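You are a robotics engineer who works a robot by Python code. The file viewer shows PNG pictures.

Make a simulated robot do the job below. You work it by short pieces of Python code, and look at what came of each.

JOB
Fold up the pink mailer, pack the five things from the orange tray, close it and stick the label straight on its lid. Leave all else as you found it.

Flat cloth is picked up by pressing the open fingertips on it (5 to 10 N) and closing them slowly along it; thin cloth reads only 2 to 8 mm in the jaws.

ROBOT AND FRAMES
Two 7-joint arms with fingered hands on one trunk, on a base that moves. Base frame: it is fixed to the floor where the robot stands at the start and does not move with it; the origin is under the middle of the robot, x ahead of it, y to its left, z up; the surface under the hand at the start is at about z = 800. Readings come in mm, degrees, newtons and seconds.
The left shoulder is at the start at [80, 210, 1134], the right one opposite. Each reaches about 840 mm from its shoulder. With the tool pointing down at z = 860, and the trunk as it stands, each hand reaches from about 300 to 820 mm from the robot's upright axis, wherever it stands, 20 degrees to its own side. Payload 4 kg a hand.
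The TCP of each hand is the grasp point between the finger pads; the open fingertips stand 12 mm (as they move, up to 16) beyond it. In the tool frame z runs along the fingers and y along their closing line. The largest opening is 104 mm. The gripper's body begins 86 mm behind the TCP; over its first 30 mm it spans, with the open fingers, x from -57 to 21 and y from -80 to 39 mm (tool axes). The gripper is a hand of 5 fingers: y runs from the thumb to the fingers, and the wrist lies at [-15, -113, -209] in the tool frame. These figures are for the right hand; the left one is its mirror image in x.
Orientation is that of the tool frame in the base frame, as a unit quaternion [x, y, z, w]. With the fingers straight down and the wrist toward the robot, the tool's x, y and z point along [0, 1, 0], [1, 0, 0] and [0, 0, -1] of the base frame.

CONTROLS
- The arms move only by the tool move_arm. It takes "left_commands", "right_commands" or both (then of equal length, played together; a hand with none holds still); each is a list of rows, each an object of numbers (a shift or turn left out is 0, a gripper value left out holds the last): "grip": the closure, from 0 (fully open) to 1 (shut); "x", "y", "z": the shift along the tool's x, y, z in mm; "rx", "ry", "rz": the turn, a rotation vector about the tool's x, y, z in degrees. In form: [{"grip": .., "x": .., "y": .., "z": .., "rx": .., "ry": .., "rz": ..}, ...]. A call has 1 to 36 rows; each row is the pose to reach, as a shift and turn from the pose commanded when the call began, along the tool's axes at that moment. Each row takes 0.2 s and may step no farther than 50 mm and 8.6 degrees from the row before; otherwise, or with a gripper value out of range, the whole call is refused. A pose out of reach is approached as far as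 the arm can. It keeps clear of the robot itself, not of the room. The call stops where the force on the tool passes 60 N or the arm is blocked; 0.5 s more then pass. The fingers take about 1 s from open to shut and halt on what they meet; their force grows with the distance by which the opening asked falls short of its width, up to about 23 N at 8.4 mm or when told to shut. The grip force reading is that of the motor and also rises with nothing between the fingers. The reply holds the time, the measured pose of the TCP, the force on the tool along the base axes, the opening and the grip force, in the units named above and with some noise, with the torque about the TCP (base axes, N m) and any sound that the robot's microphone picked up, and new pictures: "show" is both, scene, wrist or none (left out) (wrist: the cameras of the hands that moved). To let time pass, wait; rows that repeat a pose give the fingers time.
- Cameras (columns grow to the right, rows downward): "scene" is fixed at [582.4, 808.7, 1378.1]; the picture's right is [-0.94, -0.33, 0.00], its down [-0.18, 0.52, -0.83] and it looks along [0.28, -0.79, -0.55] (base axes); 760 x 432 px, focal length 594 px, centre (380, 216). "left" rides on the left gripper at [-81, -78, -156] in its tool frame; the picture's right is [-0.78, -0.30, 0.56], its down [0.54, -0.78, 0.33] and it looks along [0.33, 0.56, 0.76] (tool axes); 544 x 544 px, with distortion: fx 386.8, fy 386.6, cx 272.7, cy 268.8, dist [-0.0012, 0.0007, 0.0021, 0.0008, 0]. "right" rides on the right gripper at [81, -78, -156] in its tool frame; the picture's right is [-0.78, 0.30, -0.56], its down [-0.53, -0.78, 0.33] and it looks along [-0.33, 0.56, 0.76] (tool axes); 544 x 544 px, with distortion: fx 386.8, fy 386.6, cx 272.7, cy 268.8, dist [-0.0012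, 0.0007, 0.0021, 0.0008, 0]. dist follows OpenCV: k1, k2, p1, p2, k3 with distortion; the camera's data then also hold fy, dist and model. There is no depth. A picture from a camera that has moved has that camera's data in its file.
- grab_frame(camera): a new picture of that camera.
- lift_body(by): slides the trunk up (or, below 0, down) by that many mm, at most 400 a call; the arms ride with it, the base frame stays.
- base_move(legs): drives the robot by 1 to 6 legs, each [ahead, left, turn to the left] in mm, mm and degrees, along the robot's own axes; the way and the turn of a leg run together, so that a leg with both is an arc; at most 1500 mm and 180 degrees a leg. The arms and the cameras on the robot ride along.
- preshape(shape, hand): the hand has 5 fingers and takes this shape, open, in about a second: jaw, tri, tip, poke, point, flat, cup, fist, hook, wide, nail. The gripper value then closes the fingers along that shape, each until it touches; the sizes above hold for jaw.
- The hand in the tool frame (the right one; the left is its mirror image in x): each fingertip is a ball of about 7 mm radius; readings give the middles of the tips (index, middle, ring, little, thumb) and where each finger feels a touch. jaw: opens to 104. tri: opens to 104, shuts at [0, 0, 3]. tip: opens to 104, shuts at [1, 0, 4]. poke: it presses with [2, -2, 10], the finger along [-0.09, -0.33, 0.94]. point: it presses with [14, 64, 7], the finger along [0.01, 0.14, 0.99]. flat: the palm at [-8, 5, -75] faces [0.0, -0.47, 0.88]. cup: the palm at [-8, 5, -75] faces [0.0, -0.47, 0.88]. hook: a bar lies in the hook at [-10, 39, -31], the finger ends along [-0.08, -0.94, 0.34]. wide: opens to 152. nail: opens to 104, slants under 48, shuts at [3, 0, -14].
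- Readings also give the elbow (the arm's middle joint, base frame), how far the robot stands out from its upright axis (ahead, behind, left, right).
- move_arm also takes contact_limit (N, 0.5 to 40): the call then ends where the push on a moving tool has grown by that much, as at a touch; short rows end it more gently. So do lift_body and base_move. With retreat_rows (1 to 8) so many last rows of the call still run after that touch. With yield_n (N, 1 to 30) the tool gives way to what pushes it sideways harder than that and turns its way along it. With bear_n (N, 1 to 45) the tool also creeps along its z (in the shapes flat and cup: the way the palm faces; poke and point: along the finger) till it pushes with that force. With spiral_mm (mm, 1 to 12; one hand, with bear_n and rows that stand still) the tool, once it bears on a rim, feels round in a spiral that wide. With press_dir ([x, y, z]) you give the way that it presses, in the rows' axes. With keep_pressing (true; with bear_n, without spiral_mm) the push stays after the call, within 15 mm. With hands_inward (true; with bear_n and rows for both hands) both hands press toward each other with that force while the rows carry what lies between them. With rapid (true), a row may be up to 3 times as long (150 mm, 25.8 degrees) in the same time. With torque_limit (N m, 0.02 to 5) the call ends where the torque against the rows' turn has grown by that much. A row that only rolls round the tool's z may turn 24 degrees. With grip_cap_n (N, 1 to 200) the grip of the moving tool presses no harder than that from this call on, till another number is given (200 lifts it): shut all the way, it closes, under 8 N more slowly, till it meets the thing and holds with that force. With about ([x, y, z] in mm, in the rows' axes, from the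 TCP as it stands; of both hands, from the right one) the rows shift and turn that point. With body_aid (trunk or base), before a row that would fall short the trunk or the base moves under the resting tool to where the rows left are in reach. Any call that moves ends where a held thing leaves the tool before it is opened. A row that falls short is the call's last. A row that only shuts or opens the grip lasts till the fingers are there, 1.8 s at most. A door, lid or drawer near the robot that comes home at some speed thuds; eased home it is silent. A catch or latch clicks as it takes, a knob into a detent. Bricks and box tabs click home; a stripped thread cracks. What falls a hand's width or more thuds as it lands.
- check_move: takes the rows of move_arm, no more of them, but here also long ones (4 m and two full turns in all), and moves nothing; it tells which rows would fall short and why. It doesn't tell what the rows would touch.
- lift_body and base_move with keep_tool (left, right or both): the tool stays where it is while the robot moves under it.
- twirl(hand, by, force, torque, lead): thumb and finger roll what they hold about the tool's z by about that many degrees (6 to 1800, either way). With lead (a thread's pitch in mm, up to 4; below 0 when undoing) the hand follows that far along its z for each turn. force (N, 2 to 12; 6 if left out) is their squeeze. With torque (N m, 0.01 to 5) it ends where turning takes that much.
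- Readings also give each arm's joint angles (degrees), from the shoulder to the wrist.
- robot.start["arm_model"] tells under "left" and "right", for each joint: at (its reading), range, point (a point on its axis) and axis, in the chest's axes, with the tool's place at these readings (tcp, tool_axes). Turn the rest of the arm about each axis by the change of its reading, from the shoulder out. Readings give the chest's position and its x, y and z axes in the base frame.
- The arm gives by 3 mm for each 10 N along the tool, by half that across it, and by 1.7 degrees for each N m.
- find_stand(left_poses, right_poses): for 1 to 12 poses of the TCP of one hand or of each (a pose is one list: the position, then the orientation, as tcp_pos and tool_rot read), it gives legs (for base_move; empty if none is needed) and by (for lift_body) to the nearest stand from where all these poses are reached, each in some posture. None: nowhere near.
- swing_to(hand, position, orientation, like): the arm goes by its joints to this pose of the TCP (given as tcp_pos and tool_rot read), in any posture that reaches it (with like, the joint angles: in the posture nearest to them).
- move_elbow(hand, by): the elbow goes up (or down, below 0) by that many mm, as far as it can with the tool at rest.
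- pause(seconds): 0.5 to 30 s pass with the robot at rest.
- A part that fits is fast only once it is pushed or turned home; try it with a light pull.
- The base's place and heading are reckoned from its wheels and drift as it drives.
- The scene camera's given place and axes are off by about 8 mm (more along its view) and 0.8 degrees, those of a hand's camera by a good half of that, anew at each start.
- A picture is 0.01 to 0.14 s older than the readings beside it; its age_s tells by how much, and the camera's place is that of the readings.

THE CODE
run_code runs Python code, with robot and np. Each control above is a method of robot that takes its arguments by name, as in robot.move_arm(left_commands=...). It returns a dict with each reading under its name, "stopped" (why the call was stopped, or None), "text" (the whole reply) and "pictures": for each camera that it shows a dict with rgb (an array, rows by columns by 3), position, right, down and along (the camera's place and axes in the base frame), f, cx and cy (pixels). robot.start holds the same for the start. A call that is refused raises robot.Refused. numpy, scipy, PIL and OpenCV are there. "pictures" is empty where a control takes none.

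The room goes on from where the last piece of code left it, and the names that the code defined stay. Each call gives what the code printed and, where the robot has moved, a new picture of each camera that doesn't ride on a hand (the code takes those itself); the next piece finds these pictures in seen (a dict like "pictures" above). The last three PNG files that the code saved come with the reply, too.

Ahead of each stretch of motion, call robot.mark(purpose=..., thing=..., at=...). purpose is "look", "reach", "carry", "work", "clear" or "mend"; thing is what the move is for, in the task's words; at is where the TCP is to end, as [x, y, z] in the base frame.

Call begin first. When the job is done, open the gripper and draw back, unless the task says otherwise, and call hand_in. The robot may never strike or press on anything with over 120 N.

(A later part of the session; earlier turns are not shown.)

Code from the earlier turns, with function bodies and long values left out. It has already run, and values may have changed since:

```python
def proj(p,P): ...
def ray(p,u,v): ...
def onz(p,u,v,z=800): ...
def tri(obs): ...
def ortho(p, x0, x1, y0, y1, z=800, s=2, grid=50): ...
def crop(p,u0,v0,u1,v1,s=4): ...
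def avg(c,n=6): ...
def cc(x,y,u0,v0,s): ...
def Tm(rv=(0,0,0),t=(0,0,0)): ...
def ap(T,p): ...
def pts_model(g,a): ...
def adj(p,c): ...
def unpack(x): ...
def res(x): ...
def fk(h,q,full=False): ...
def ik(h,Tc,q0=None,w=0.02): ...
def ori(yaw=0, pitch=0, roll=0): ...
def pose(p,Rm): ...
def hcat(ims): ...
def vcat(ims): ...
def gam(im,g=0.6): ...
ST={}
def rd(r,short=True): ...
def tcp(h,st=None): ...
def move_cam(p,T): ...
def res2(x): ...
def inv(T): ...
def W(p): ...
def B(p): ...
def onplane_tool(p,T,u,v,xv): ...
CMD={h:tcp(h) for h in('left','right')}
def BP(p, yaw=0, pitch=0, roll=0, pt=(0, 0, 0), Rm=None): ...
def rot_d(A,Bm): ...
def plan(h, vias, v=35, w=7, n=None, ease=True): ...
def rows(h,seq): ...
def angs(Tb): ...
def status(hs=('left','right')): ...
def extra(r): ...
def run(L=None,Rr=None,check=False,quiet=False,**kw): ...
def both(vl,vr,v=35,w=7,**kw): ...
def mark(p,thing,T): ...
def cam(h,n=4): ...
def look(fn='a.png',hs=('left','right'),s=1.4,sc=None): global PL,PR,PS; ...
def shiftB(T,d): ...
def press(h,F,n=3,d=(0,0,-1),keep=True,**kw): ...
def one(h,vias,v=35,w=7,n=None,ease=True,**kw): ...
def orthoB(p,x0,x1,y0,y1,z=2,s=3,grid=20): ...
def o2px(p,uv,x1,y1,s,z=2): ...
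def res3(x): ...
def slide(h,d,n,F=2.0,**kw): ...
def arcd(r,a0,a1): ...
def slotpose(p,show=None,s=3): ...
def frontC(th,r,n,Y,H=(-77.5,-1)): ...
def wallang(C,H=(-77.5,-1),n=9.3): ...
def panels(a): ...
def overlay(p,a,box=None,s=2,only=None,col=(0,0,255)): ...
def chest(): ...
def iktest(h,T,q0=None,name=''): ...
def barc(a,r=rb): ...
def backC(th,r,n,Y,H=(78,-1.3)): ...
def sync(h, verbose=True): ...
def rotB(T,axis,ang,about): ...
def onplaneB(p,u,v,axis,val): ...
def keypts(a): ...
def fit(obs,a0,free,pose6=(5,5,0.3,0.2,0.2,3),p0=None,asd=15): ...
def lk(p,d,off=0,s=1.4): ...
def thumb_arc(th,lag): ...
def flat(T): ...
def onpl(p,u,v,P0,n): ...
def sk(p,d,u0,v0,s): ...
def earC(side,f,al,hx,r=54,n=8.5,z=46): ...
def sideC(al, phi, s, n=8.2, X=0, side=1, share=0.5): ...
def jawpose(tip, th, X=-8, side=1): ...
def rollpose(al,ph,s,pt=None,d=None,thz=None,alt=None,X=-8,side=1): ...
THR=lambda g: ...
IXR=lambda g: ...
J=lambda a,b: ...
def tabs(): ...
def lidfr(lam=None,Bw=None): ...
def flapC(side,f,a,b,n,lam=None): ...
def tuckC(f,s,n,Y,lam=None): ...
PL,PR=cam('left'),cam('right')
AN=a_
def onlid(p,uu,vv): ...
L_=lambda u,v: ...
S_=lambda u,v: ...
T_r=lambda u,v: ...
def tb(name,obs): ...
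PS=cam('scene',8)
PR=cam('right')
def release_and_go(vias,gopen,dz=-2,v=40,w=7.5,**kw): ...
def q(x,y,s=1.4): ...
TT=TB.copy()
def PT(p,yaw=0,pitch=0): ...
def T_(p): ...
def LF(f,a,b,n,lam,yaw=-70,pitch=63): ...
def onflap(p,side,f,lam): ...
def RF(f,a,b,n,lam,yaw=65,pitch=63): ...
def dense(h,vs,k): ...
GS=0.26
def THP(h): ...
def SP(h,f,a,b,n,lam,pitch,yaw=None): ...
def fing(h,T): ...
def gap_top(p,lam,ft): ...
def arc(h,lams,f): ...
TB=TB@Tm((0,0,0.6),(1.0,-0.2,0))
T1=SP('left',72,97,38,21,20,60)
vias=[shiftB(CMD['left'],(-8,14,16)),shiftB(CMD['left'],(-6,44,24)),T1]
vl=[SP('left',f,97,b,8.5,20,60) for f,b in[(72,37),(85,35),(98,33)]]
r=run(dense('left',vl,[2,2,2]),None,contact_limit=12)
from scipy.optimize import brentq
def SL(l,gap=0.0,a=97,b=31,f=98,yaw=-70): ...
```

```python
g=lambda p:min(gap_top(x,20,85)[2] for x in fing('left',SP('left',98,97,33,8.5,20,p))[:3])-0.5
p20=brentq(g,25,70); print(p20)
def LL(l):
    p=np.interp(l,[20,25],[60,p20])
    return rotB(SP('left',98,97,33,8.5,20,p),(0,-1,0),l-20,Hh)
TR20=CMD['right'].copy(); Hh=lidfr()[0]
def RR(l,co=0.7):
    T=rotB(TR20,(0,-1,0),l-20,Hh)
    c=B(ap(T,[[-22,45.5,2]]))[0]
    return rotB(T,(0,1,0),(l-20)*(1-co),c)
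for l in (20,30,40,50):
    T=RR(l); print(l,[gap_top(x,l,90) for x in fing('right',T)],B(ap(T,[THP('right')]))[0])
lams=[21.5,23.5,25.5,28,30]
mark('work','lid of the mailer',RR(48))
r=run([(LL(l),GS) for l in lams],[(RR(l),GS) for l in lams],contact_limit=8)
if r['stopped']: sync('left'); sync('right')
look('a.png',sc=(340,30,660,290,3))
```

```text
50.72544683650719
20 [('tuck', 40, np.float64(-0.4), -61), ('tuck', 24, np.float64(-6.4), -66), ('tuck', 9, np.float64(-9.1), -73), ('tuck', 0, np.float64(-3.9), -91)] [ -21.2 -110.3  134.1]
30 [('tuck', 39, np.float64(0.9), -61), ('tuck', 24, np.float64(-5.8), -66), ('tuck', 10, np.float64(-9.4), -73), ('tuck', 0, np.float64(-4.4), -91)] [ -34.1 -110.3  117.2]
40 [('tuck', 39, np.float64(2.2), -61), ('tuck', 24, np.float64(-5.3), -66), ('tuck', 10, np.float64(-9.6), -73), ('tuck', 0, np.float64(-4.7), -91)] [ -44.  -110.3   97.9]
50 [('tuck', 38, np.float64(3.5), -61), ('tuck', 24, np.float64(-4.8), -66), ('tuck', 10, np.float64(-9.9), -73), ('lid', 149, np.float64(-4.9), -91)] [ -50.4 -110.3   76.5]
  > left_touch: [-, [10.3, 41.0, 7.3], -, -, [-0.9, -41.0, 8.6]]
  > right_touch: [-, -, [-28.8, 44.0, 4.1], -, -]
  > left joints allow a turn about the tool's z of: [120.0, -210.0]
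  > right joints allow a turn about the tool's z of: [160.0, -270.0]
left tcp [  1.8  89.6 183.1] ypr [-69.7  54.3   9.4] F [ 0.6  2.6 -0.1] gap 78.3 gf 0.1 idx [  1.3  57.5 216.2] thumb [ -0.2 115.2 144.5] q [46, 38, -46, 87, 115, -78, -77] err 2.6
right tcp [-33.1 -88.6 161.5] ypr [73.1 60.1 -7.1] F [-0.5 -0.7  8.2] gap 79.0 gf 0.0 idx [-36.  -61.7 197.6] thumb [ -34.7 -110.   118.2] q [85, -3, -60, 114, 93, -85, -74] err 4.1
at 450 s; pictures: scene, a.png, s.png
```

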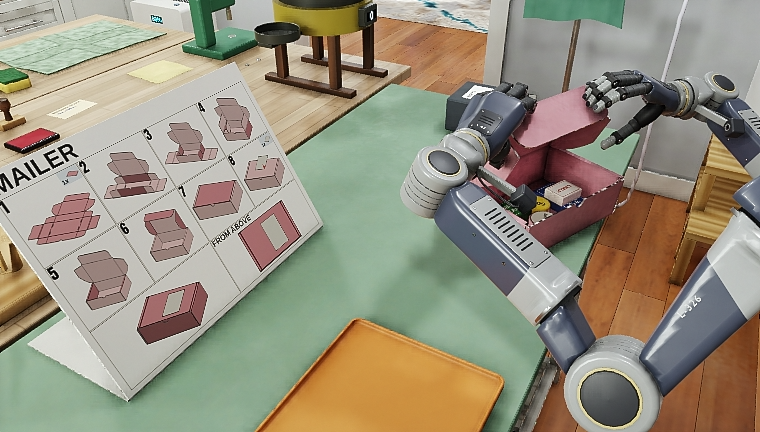

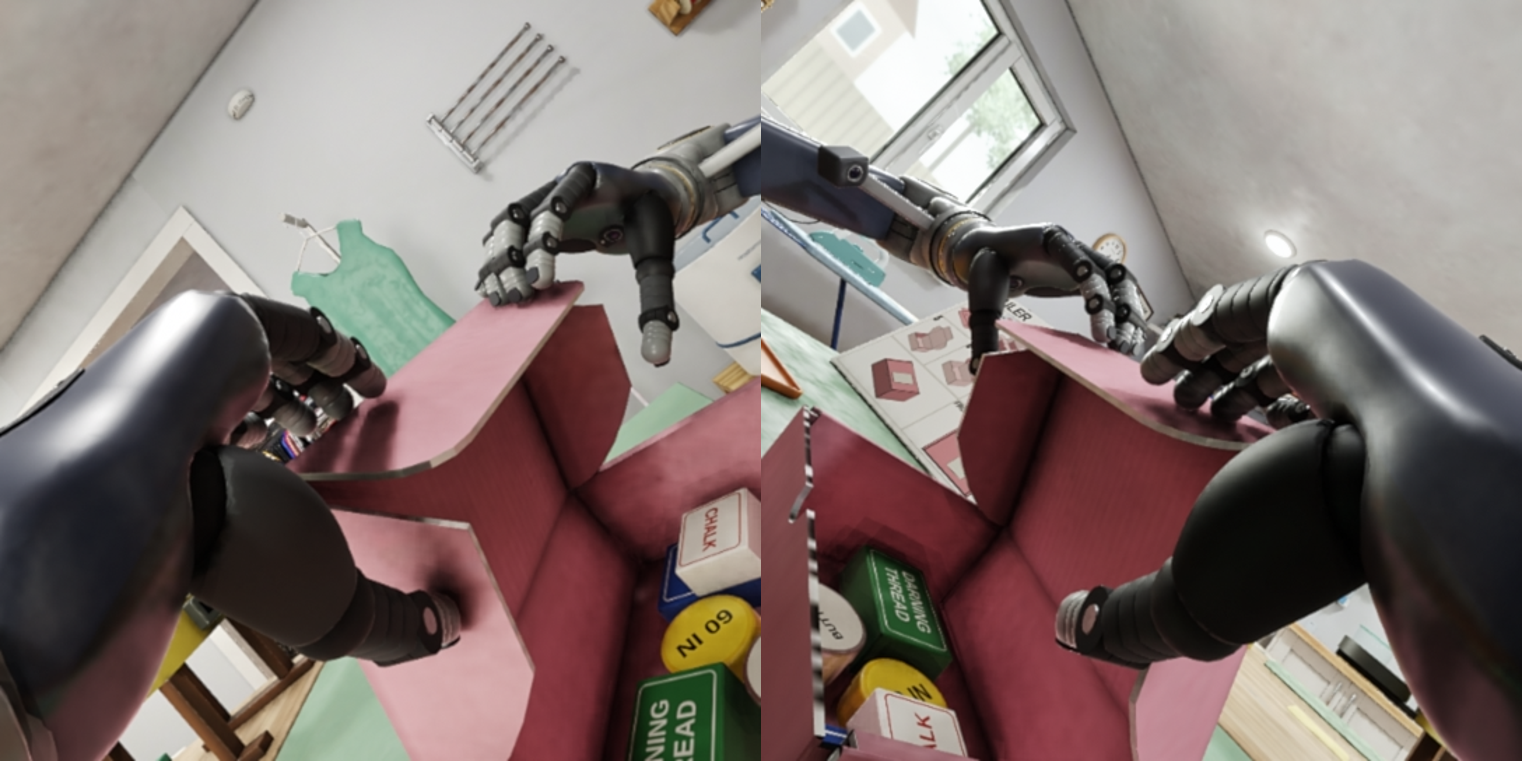

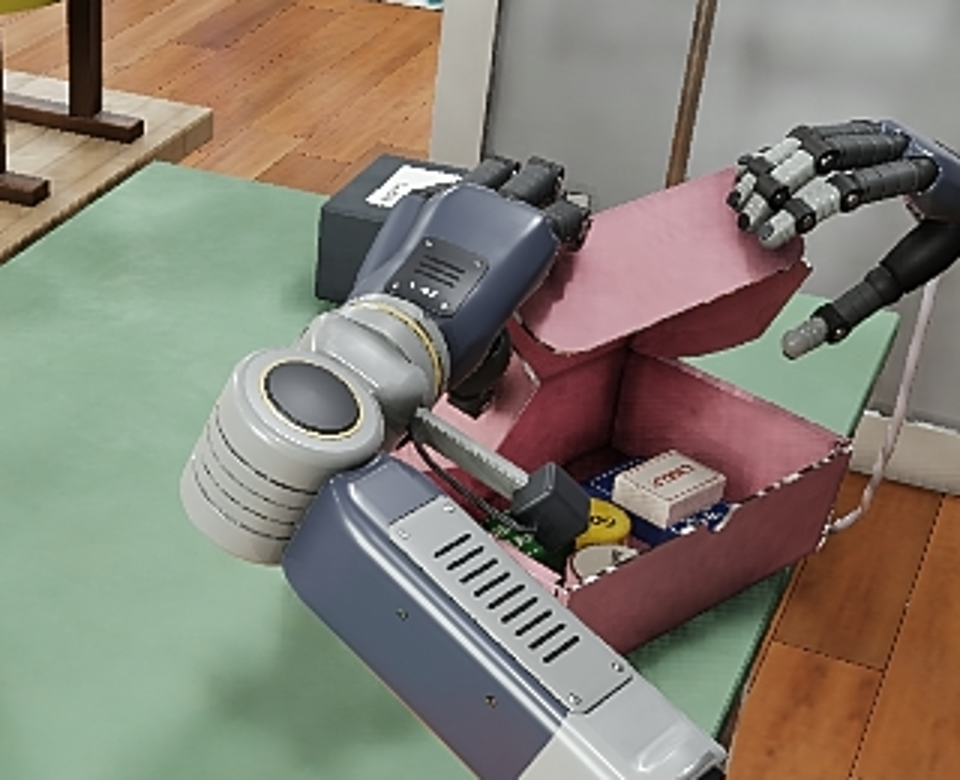

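```python
a0=dict(AN); a0.update(lid=25,dL=98,dR=83,tuck=95)
obs=lk(PL,{'lid0R':(571,491),'d1R':(602,306),'d2R':(631,387),'d1L':(470,526),'d2L':(534,670)})+lk(PR,{'lid0L':(1005,525),'d1L':(984,354),'d2L':(959,435),'d2R':(1131,703),'outLF':(812,408)},761)+sk(PS,{'outLF':(562,588),'outRF':(852,444),'baseRF':(819,550),'lid0R':(630,347),'d1R':(810,266),'lid1R':(730,172)},340,30,3)
D,a=fit(obs,a0,['lid','dL','dR'],pose6=(10,10,0.5,0.5,0.5,5),asd=40)
TB_save=TB; TB=TB@D
hcat([overlay(PL,a,(170,180,544,544),2),overlay(PR,a,(0,180,374,544),2)]).save('b.png')
for h,sd,k_ in(('left',1,'dL'),('right',-1,'dR')):
    tips=B(ap(tcp(h),ST[h+'_fingertips'])); print(h,onflap(tips[4],sd,a[k_],a['lid']).round(1),[gap_top(x,a['lid'],95) for x in tips[:4]])
TB=TB_save
hcat([gam(crop(PL,385,310,465,380,9),0.6),gam(crop(PS,535,115,615,185,9),0.8)]).save('a.png')
```

```text
pose [-1.5  3.6 -1.9  0.3  0.2 -0.1] angles {'lid': 24.1, 'dL': 98.8, 'dR': 79.0} res px [2.3 1.2 1.1 0.5 1.9 5.2 2.6 0.8 5.3 3.2 1.3 0.4 1.6 2.6 2.1 5.9]
left [95.3 41.3  8.9] [('tuck', 11, np.float64(4.0), 55), ('tuck', 0, np.float64(0.6), 61), ('tuck', 0, np.float64(11.7), 69), ('tuck', 0, np.float64(26.0), 84)]
right [ 86.1  82.4 -13. ] [('tuck', 52, np.float64(6.2), -64), ('tuck', 36, np.float64(0.0), -68), ('tuck', 21, np.float64(-2.2), -76), ('tuck', 8, np.float64(1.5), -91)]
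at 450 s; pictures: b.png, a.png
```

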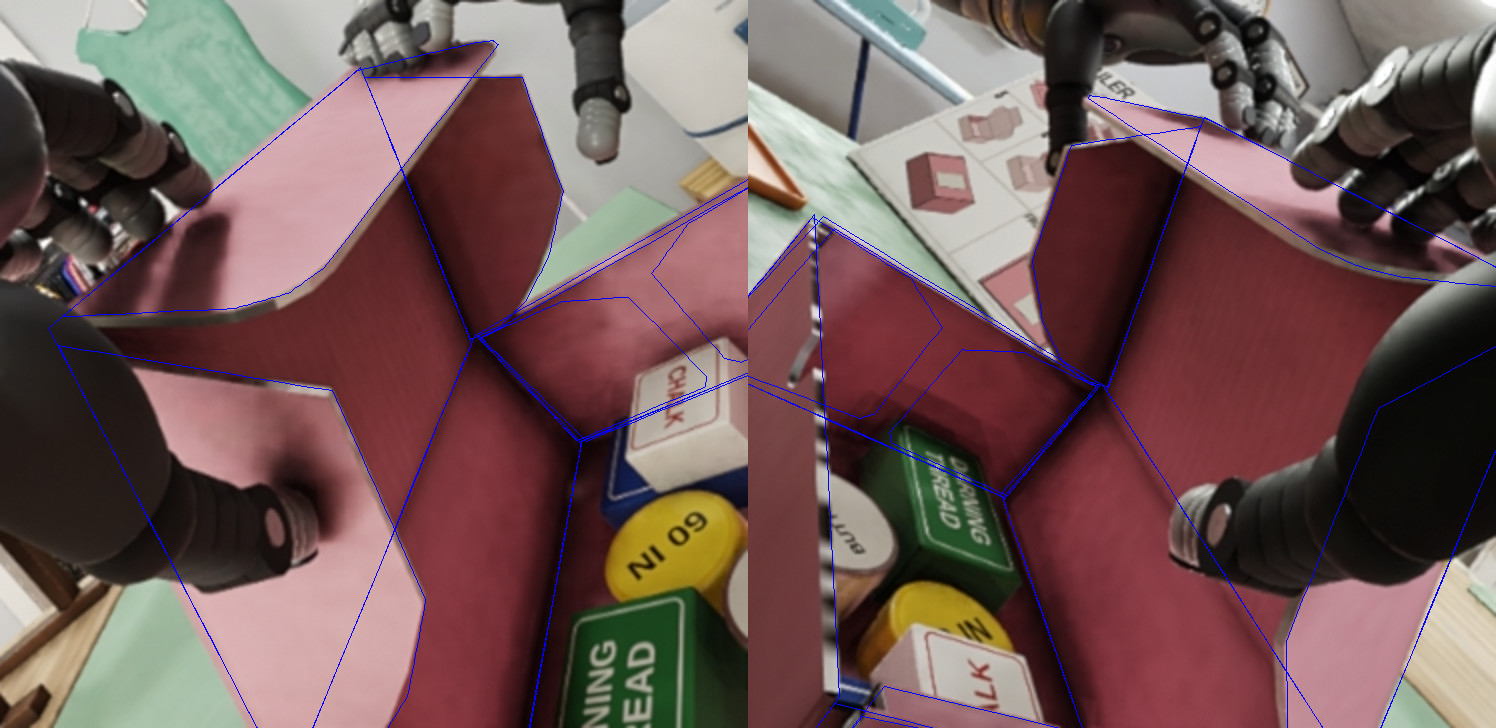

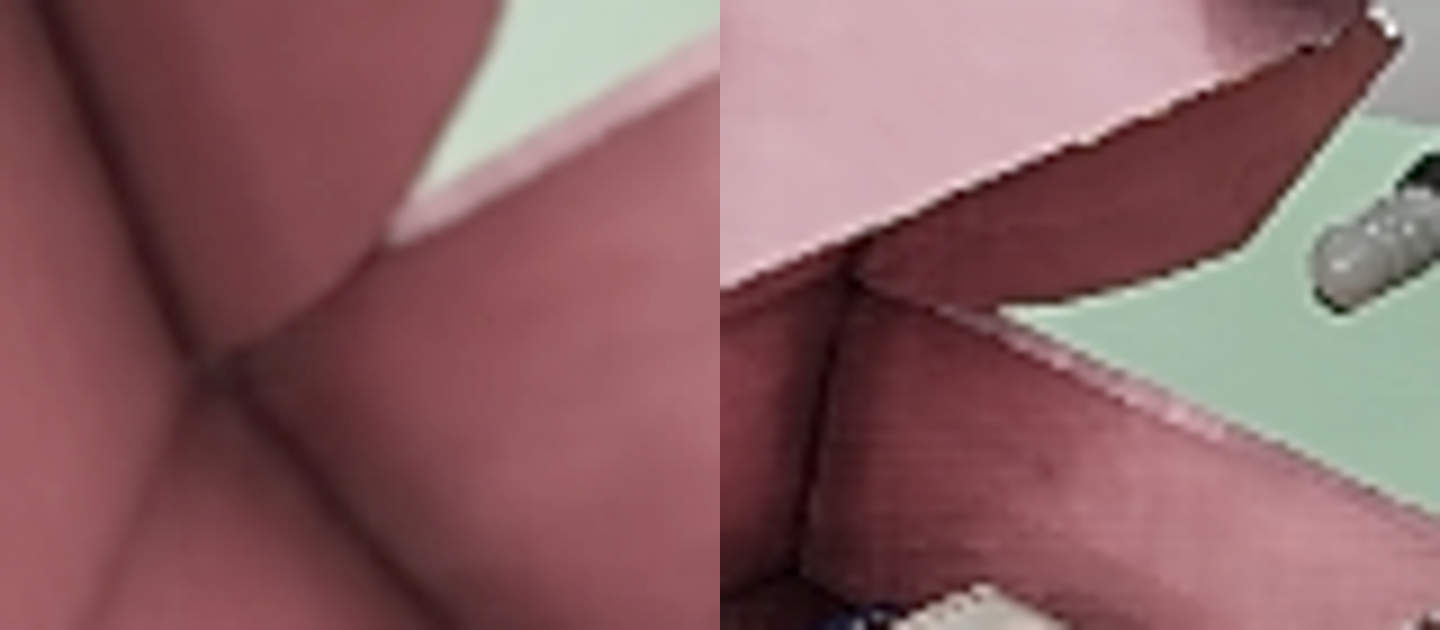

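```python
TB=TB@Tm((0,0,-0.1),(-1.0,2.8,0)); AN.update(lid=24,dL=98,dR=79,tuck=80)
T1=SP('right',76,97,34,21,23,60)
print([gap_top(x,23,75) for x in fing('right',T1)])
Tv2=shiftB(T1,(-48,-18,3))
vias=[shiftB(CMD['right'],(-5,-14,20)),Tv2,T1]
print(B(ap(Tv2,[THP('right')])),[gap_top(x,23,70) for x in fing('right',Tv2)])
mark('mend','right flap of the mailer lid',SP('right',98,97,30,8.5,23,60))
r=one('right',vias,v=22)
status(['left']); print(r.get('left_touch'))
look('a.png',sc=(340,30,660,290,3))
```

```text
[('tuck', 0, np.float64(10.7), -93), ('tuck', 0, np.float64(17.4), -97), ('tuck', 0, np.float64(30.6), -104), ('tuck', 0, np.float64(43.7), -123)]
[[ -33.6 -156.6  157.3]] [('tuck', 45, np.float64(15.9), -111), ('tuck', 29, np.float64(14.7), -115), ('tuck', 14, np.float64(16.3), -122), ('tuck', 3, np.float64(23.1), -141)]
  > left_touch: [[-5.9, 43.0, 7.3], [11.1, 41.1, 8.7], -, -, [-1.9, -43.3, 8.3]]
  > right joints allow a turn about the tool's z of: [180.0, -150.0]
right tcp [  19.6 -118.5  194.6] ypr [73.8 59.8  0. ] F [-0.3  0.1 -0.2] gap 79.3 gf 0.0 idx [ 20.9 -92.7 231.7] thumb [  13.  -138.6  151.2] q [74, 22, -58, 106, 108, -69, -64] err 0.7
left tcp [  2.4  85.5 183.2] ypr [-69.6  54.6   9.2] F [-0.8  1.4  4.7] gap 76.0 gf 0.0 idx [  1.9  53.  217.9] thumb [ -0.  111.4 143.9] q [46, 38, -46, 87, 115, -78, -77] err 2.7
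[[-5.9, 43.0, 7.3], [11.1, 41.1, 8.7], None, None, [-1.9, -43.3, 8.3]]
at 452 s; pictures: scene, a.png, s.png
```

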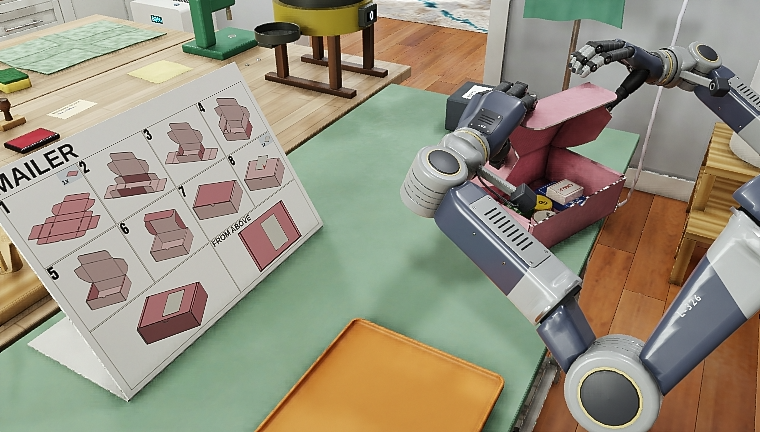

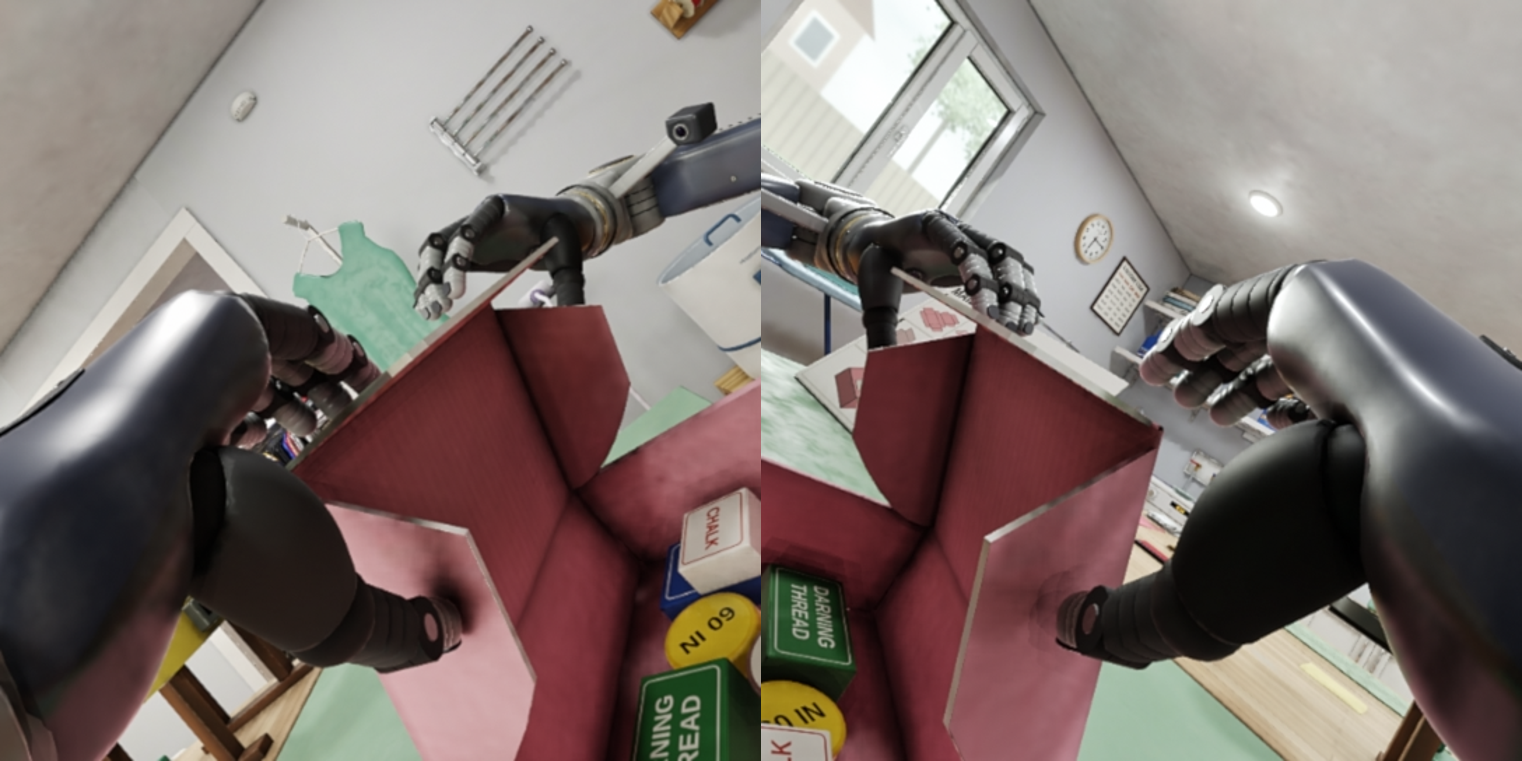

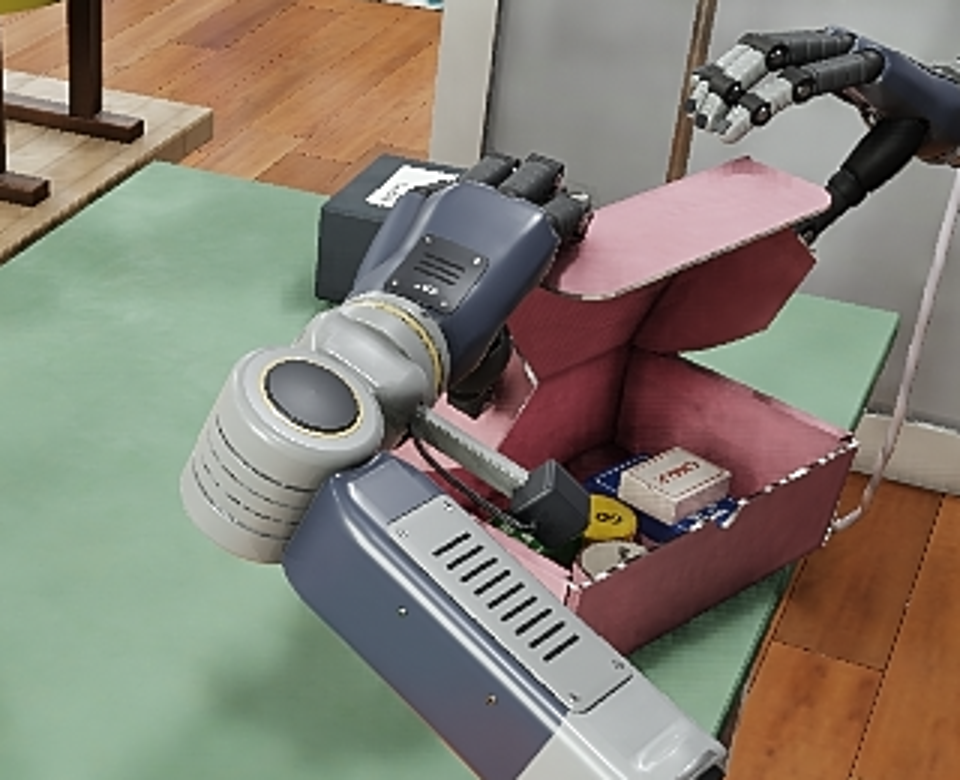

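```python
a0=dict(AN); a0.update(lid=23,dL=95,dR=76,tuck=70)
obs=lk(PL,{'lid0R':(576,489),'d1R':(600,305),'d2R':(630,385),'d1L':(468,528),'d2L':(535,680),'lid1R':(492,303)})+lk(PR,{'lid0L':(932,527),'d1L':(868,349),'d2L':(853,433),'d1R':(986,541),'d2R':(947,724),'lid1R':(1160,429)},761)+sk(PS,{'outLF':(574,586),'outRF':(858,438),'baseRF':(823,547),'lid0R':(634,346),'d1R':(815,255),'lid1R':(745,160)},340,30,3)
D,a=fit(obs,a0,['lid','dL','dR'],pose6=(10,10,1,1,1,5),asd=40)
TB_save=TB; TB=TB@D
hcat([overlay(PL,a,(170,160,544,544),2),overlay(PR,a,(0,160,374,544),2)]).save('b.png')
for h,sd,k_ in(('left',1,'dL'),('right',-1,'dR')):
    tips=B(ap(tcp(h),ST[h+'_fingertips'])); print(h,onflap(tips[4],sd,a[k_],a['lid']).round(1),[gap_top(x,a['lid'],70) for x in tips[:4]])
TB=TB_save
```

```text
pose [-2.4 -3.3 -0.4  0.3  0.6  0.5] angles {'lid': 23.7, 'dL': 91.9, 'dR': 74.2} res px [4.5 1.9 2.2 0.8 1.1 1.7 2.6 0.3 0.7 1.6 1.3 2.4 0.4 0.6 2.3 2.5 2.4 1.3]
left [92.7 42.4  7. ] [('tuck', 16, np.float64(-1.8), 58), ('tuck', 0, np.float64(-1.0), 64), ('tuck', 0, np.float64(10.3), 72), ('tuck', 0, np.float64(24.6), 86)]
right [96.4 34.6 15.8] [('tuck', 0, np.float64(12.1), -88), ('tuck', 0, np.float64(20.3), -91), ('tuck', 0, np.float64(31.5), -99), ('tuck', 0, np.float64(45.9), -115)]
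at 452 s; pictures: b.png
```

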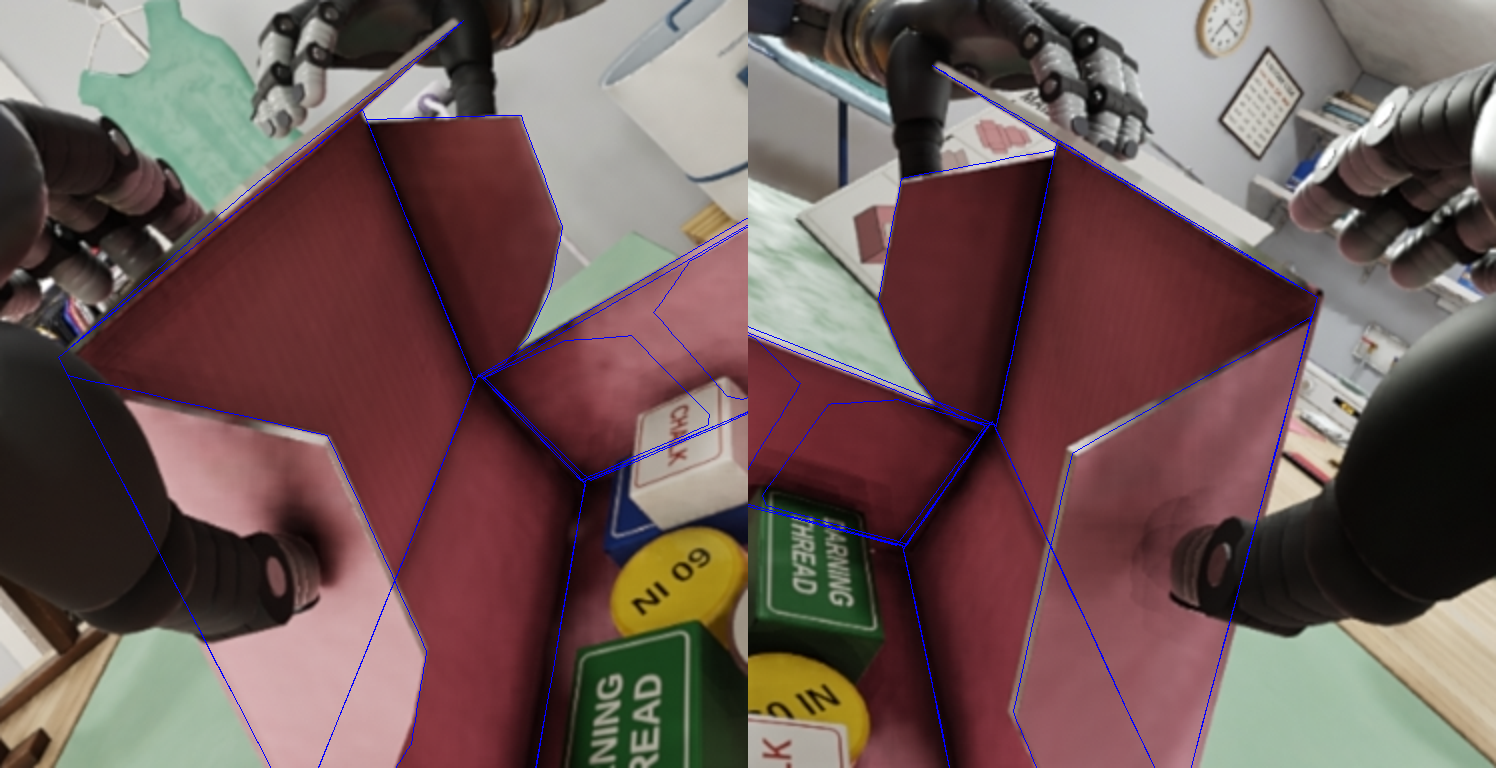

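```python
TB=TB@Tm((0,0,0.5),(-1.2,-3.9,0)); AN.update(lid=23.2,dL=92,dR=74,tuck=70)
Hh=lidfr()[0]
g=lambda p:min(gap_top(x,23.2,70)[2] for x in fing('right',SP('right',102,97,31,8.5,23.2,p))[:3])-0.5
pR=brentq(g,25,70); print(pR)
vr=[SP('right',74,97,34,8.5,23.2,59),SP('right',88,97,32,8.5,23.2,57),SP('right',103,97,31,8.5,23.2,54)]
TL1=shiftB(CMD['left'],(0,-2,0))
mark('work','right flap of the mailer lid',vr[-1])
r=run(dense('left',[CMD['left'],TL1],[3,3]),dense('right',vr,[2,2,2]),contact_limit=12)
if r['stopped']: sync('left'); sync('right')
look('a.png',sc=(340,30,660,290,3))
```

```text
50.69240225117381
  > left_touch: [[-5.7, 43.7, 6.5], [10.6, 40.6, 7.1], -, -, [-0.5, -41.1, 9.1]]
  > right_touch: [-, -, -, -, [1.0, -43.6, 7.6]]
  > left joints allow a turn about the tool's z of: [120.0, -210.0]
  > right joints allow a turn about the tool's z of: [170.0, -160.0]
left tcp [  4.4  89.8 182.7] ypr [-70.   54.7   9.3] F [-0.   4.2  5.1] gap 78.7 gf 5.4 idx [  4.3  56.8 216.8] thumb [  2.8 113.3 144.5] q [46, 38, -46, 87, 115, -78, -77] err 3.1
right tcp [ 17.7 -87.1 190.8] ypr [74.  53.6 -0.1] F [-1.2 -1.8 -1. ] gap 78.0 gf 0.0 idx [ 19.9 -57.5 224.9] thumb [  11.  -112.5  150.5] q [71, 27, -62, 109, 102, -64, -57] err 0.8
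at 454 s; pictures: scene, a.png, s.png
```

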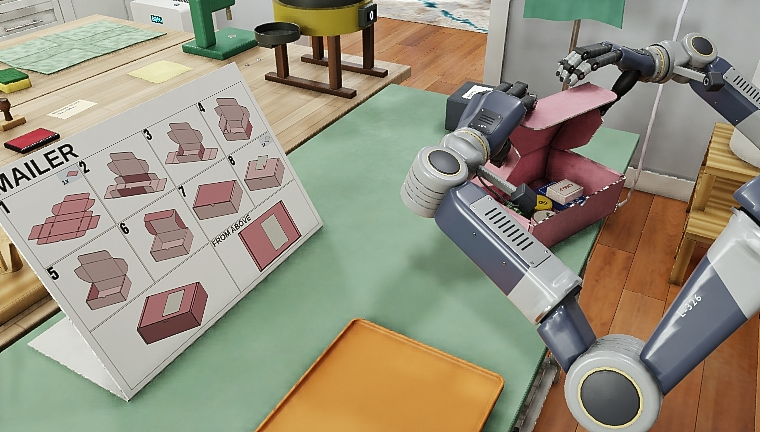

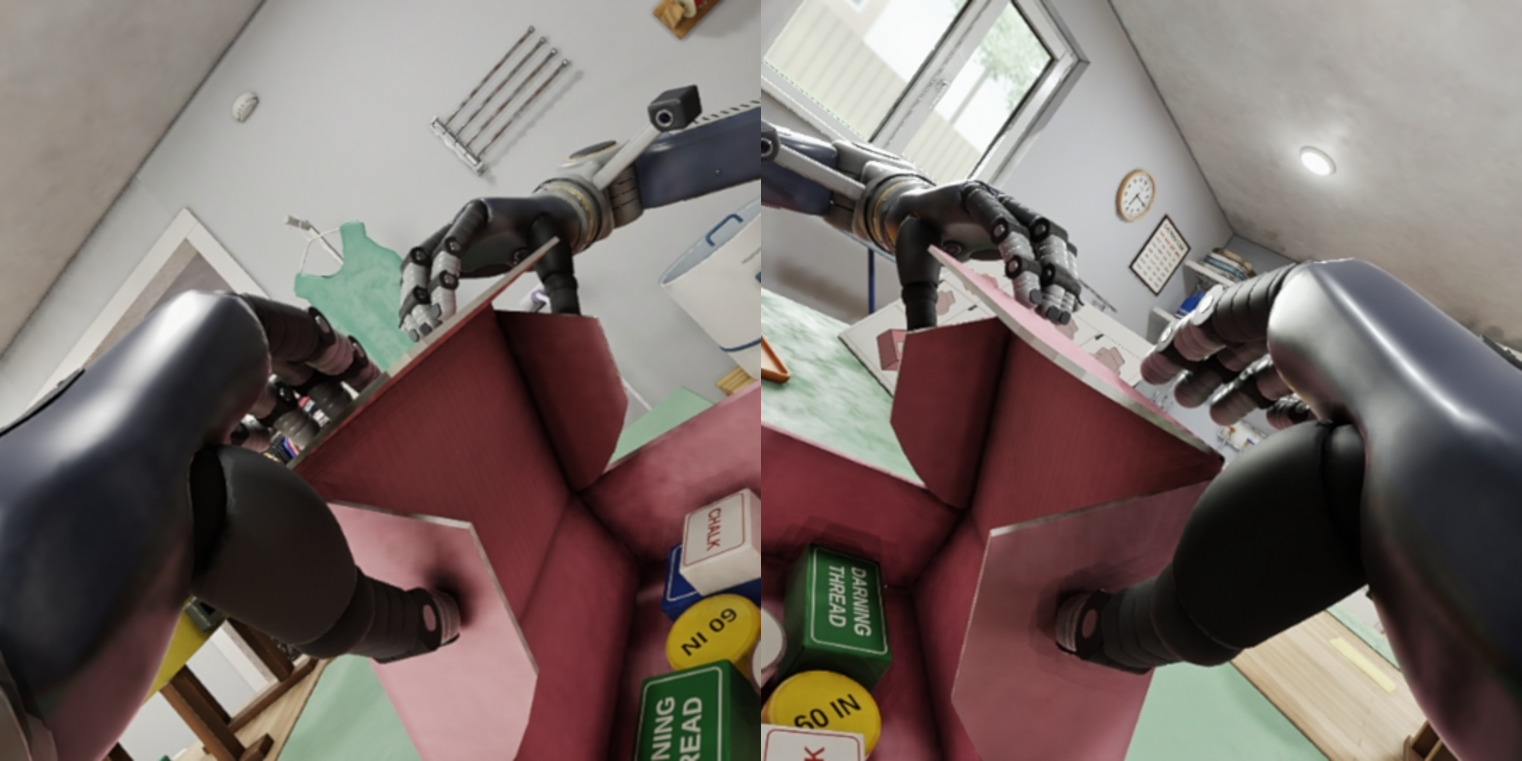

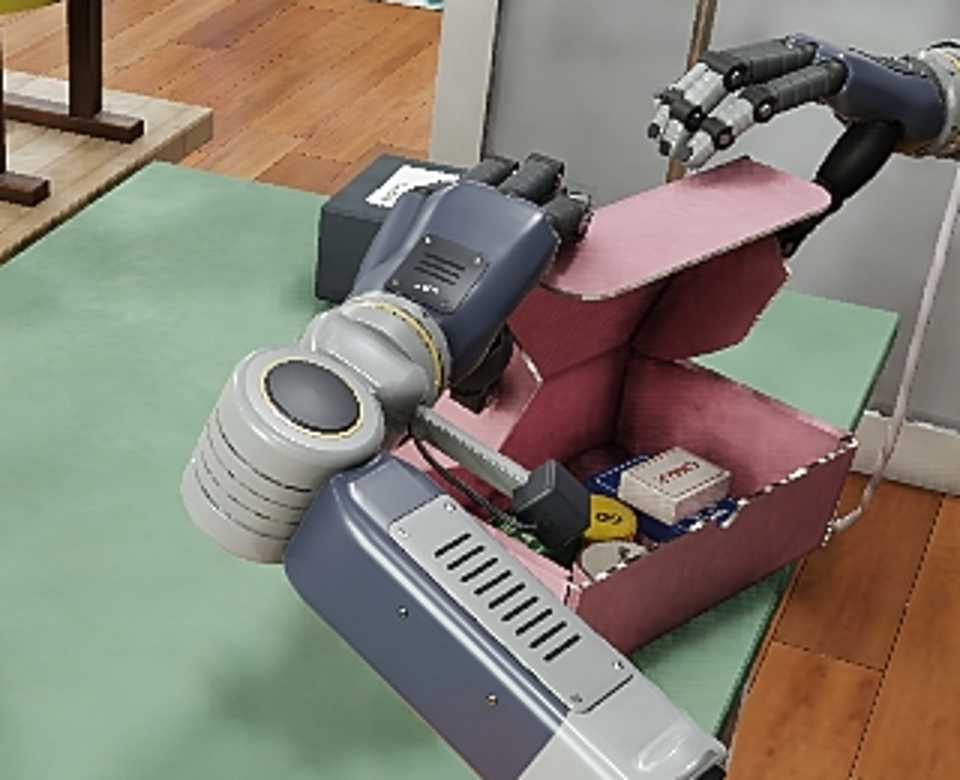

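```python
TL23=CMD['left'].copy()
def LL(l): return rotB(TL23,(0,-1,0),l-23.2,Hh)
def RR(l):
    p=np.interp(l,[23.2,27],[54,49.5]); return rotB(SP('right',103,97,31,8.5,23.2,p),(0,-1,0),l-23.2,Hh)
lams=[25,27.5,30.5,34,37.5,40.5,42,46,50,54,57]
r=run([(LL(l),GS) for l in lams],[(RR(l),GS) for l in lams],check=True)
lams=lams[:7]
mark('work','lid of the mailer',RR(55))
r=run([(LL(l),GS) for l in lams],[(RR(l),GS) for l in lams],contact_limit=9)
if r['stopped']: sync('left'); sync('right')
look('a.png',sc=(340,30,660,290,3))
print(B(ST['left_elbow']),B(ST['right_elbow']))
```

```text
CHECK 11 every row is in reach
left fingertips at the last pose, as now bent (base frame): [[584.0, -10.0, 953.0], [598.0, -11.0, 963.0], [613.0, -7.0, 972.0], [621.0, 2.0, 986.0], [647.0, 17.0, 893.0]]
right fingertips at the last pose, as now bent (base frame): [[534.0, -105.0, 966.0], [543.0, -115.0, 976.0], [548.0, -128.0, 985.0], [544.0, -141.0, 1002.0], [525.0, -171.0, 902.0]]
  > left_touch: [[-7.4, 42.3, 5.2], [10.5, 40.9, 6.6], -, -, [-1.0, -41.7, 7.9]]
  > right_touch: [-, -, -, -, [1.9, -41.8, 7.4]]
  > left joints allow a turn about the tool's z of: [110.0, -130.0]
  > right joints allow a turn about the tool's z of: [180.0, -260.0]
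left tcp [-25.2  88.3 153.5] ypr [-67.8  61.6  26.9] F [-1.9  0.8  4.1] gap 76.1 gf 2.1 idx [-37.6  55.5 187.3] thumb [-14.7 113.4 116. ] q [51, 26, -46, 90, 115, -84, -101] err 1.8
right tcp [-14.3 -84.7 164.3] ypr [ 73.2  54.6 -18.3] F [ 0.3 -1.7 -1.8] gap 76.3 gf 0.1 idx [-21.9 -52.8 195.3] thumb [  -9.1 -112.1  126.4] q [84, 9, -67, 116, 92, -75, -79] err 1.4
[-375.3  247.2   52.6] [-331.1 -312.5   33.6]
at 456 s; pictures: scene, a.png, s.png
```

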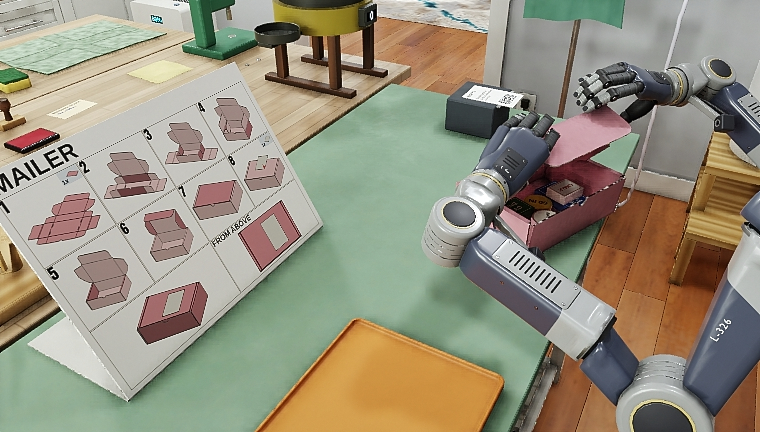

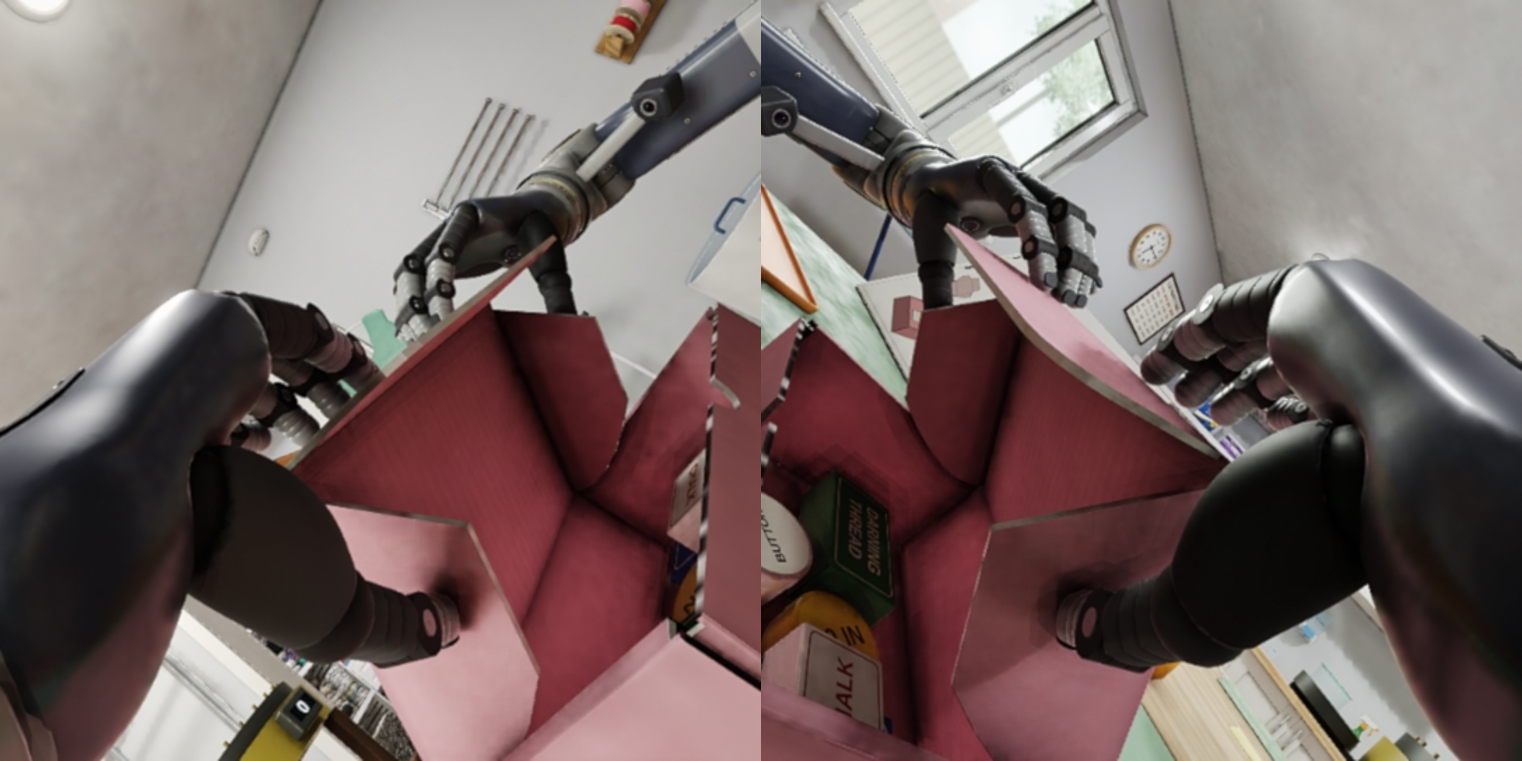

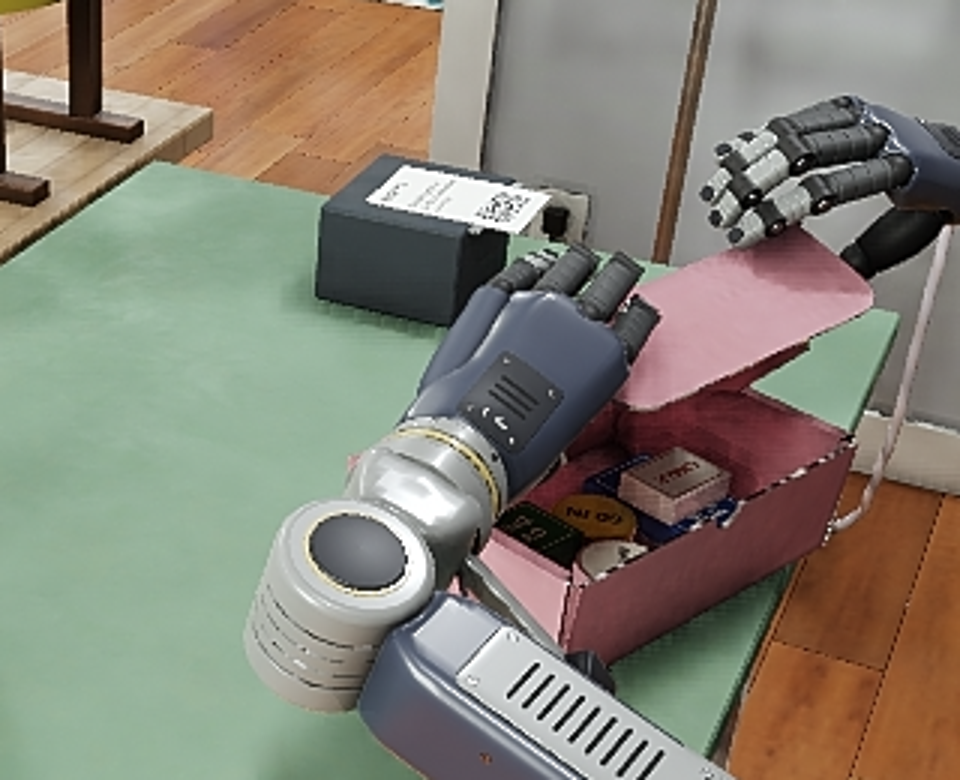

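```python
Tb=inv(TT)@TB; print(Tb[:3,3],np.degrees(np.arctan2(Tb[1,0],Tb[0,0])))
dx,dy,dyaw=46,10,6.0
def Mw(t): return TB@Tm((0,0,dyaw*t),(dx*t,dy*t,0))@inv(TB)
ts=np.array([0.04,0.14,0.3,0.5,0.7,0.86,0.96,1.0])
sl=[(Mw(t)@LL(42+8*t),GS) for t in ts]; sr=[(Mw(t)@RR(42+8*t),GS) for t in ts]
r=run(sl,sr,check=True)
print(B(ap(sl[-1][0],[[-81,-78,-156],[15,-113,-209]])),B(ap(sr[-1][0],[[81,-78,-156],[-15,-113,-209]])))
TBn=Mw(1)@TB; print('edge',[ap(inv(TBn)@TT,[p])[0] for p in [(-101,-98,0),(-51,-249,0)]],'disp',ap(inv(TBn)@TT,[(220,-171,0),(176,-209,78)]))
```

```text
[-25.6  -3.3  -0. ] -6.243779695819235
CHECK 8 every row is in reach
left fingertips at the last pose, as now bent (base frame): [[628.0, -33.0, 970.0], [644.0, -34.0, 977.0], [659.0, -30.0, 985.0], [668.0, -20.0, 999.0], [683.0, 3.0, 903.0]]
right fingertips at the last pose, as now bent (base frame): [[590.0, -134.0, 981.0], [601.0, -144.0, 989.0], [609.0, -157.0, 997.0], [608.0, -171.0, 1013.0], [582.0, -197.0, 914.0]]
[[-139.9  212.5   87.8]
 [ -98.1  309.1  134.3]] [[ -86.3 -230.3  130.9]
 [ -14.2 -310.2  171.6]]
edge [array([-121.8, -100.1,    0. ]), array([ -71.1, -250.9,    0.1])] disp [[ 199.5 -171.8    0.1]
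 [ 155.7 -210.    78.1]]
at 456 s; pictures: scene
```

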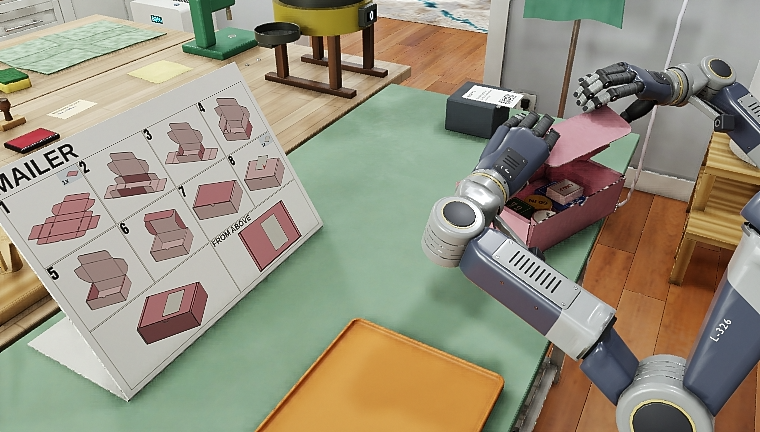

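```python
mark('mend','mailer: back from the table edge',sr[-1][0])
r=run(sl,sr,contact_limit=12)
if r['stopped']: sync('left'); sync('right')
TB=TBn; AN.update(lid=50,dL=97,dR=100,tuck=65); Hh=lidfr()[0]
status()
look('a.png',sc=(340,30,660,290,3))
overlay(PS,AN,(340,30,660,290),3).save('s.png')
```

```text
> left_touch: [[-6.6, 43.5, 5.8], [10.6, 40.2, 7.9], -, -, [-1.1, -41.0, 7.9]]
  > right_touch: [-, -, -, -, [0.1, -42.0, 8.0]]
  > left joints allow a turn about the tool's z of: [100.0, -170.0]
  > right joints allow a turn about the tool's z of: [170.0, -270.0]
left tcp [  1.6  91.9 137.3] ypr [-60.4  64.8  34.3] F [-1.5  1.8  2.8] gap 75.3 gf 1.7 idx [-11.9  58.6 168.2] thumb [ 14.1 118.6 102.3] q [49, 23, -44, 86, 114, -81, -114] err 2.2
right tcp [ 27.6 -77.5 150.4] ypr [ 78.   57.3 -25.5] F [-0.3 -1.9 -0.4] gap 77.5 gf 0.1 idx [ 12.8 -47.1 180.3] thumb [  40.4 -103.6  113.4] q [70, 23, -64, 101, 108, -68, -96] err 1.3
left tcp [-35.6  86.1 137.3] ypr [-66.4  64.8  34.3] F [-1.3  1.9  2.8] gap 75.3 gf 1.7 idx [-52.5  54.4 168.2] thumb [-20.3 111.4 102.3] q [49, 23, -44, 86, 114, -81, -114] err 2.2
right tcp [-27.4 -85.1 150.4] ypr [ 72.   57.3 -25.5] F [-0.5 -1.8 -0.4] gap 77.5 gf 0.1 idx [-39.  -53.3 180.3] thumb [ -17.4 -112.4  113.4] q [70, 23, -64, 101, 108, -68, -96] err 1.3
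at 459 s; pictures: scene, a.png, s.png
```

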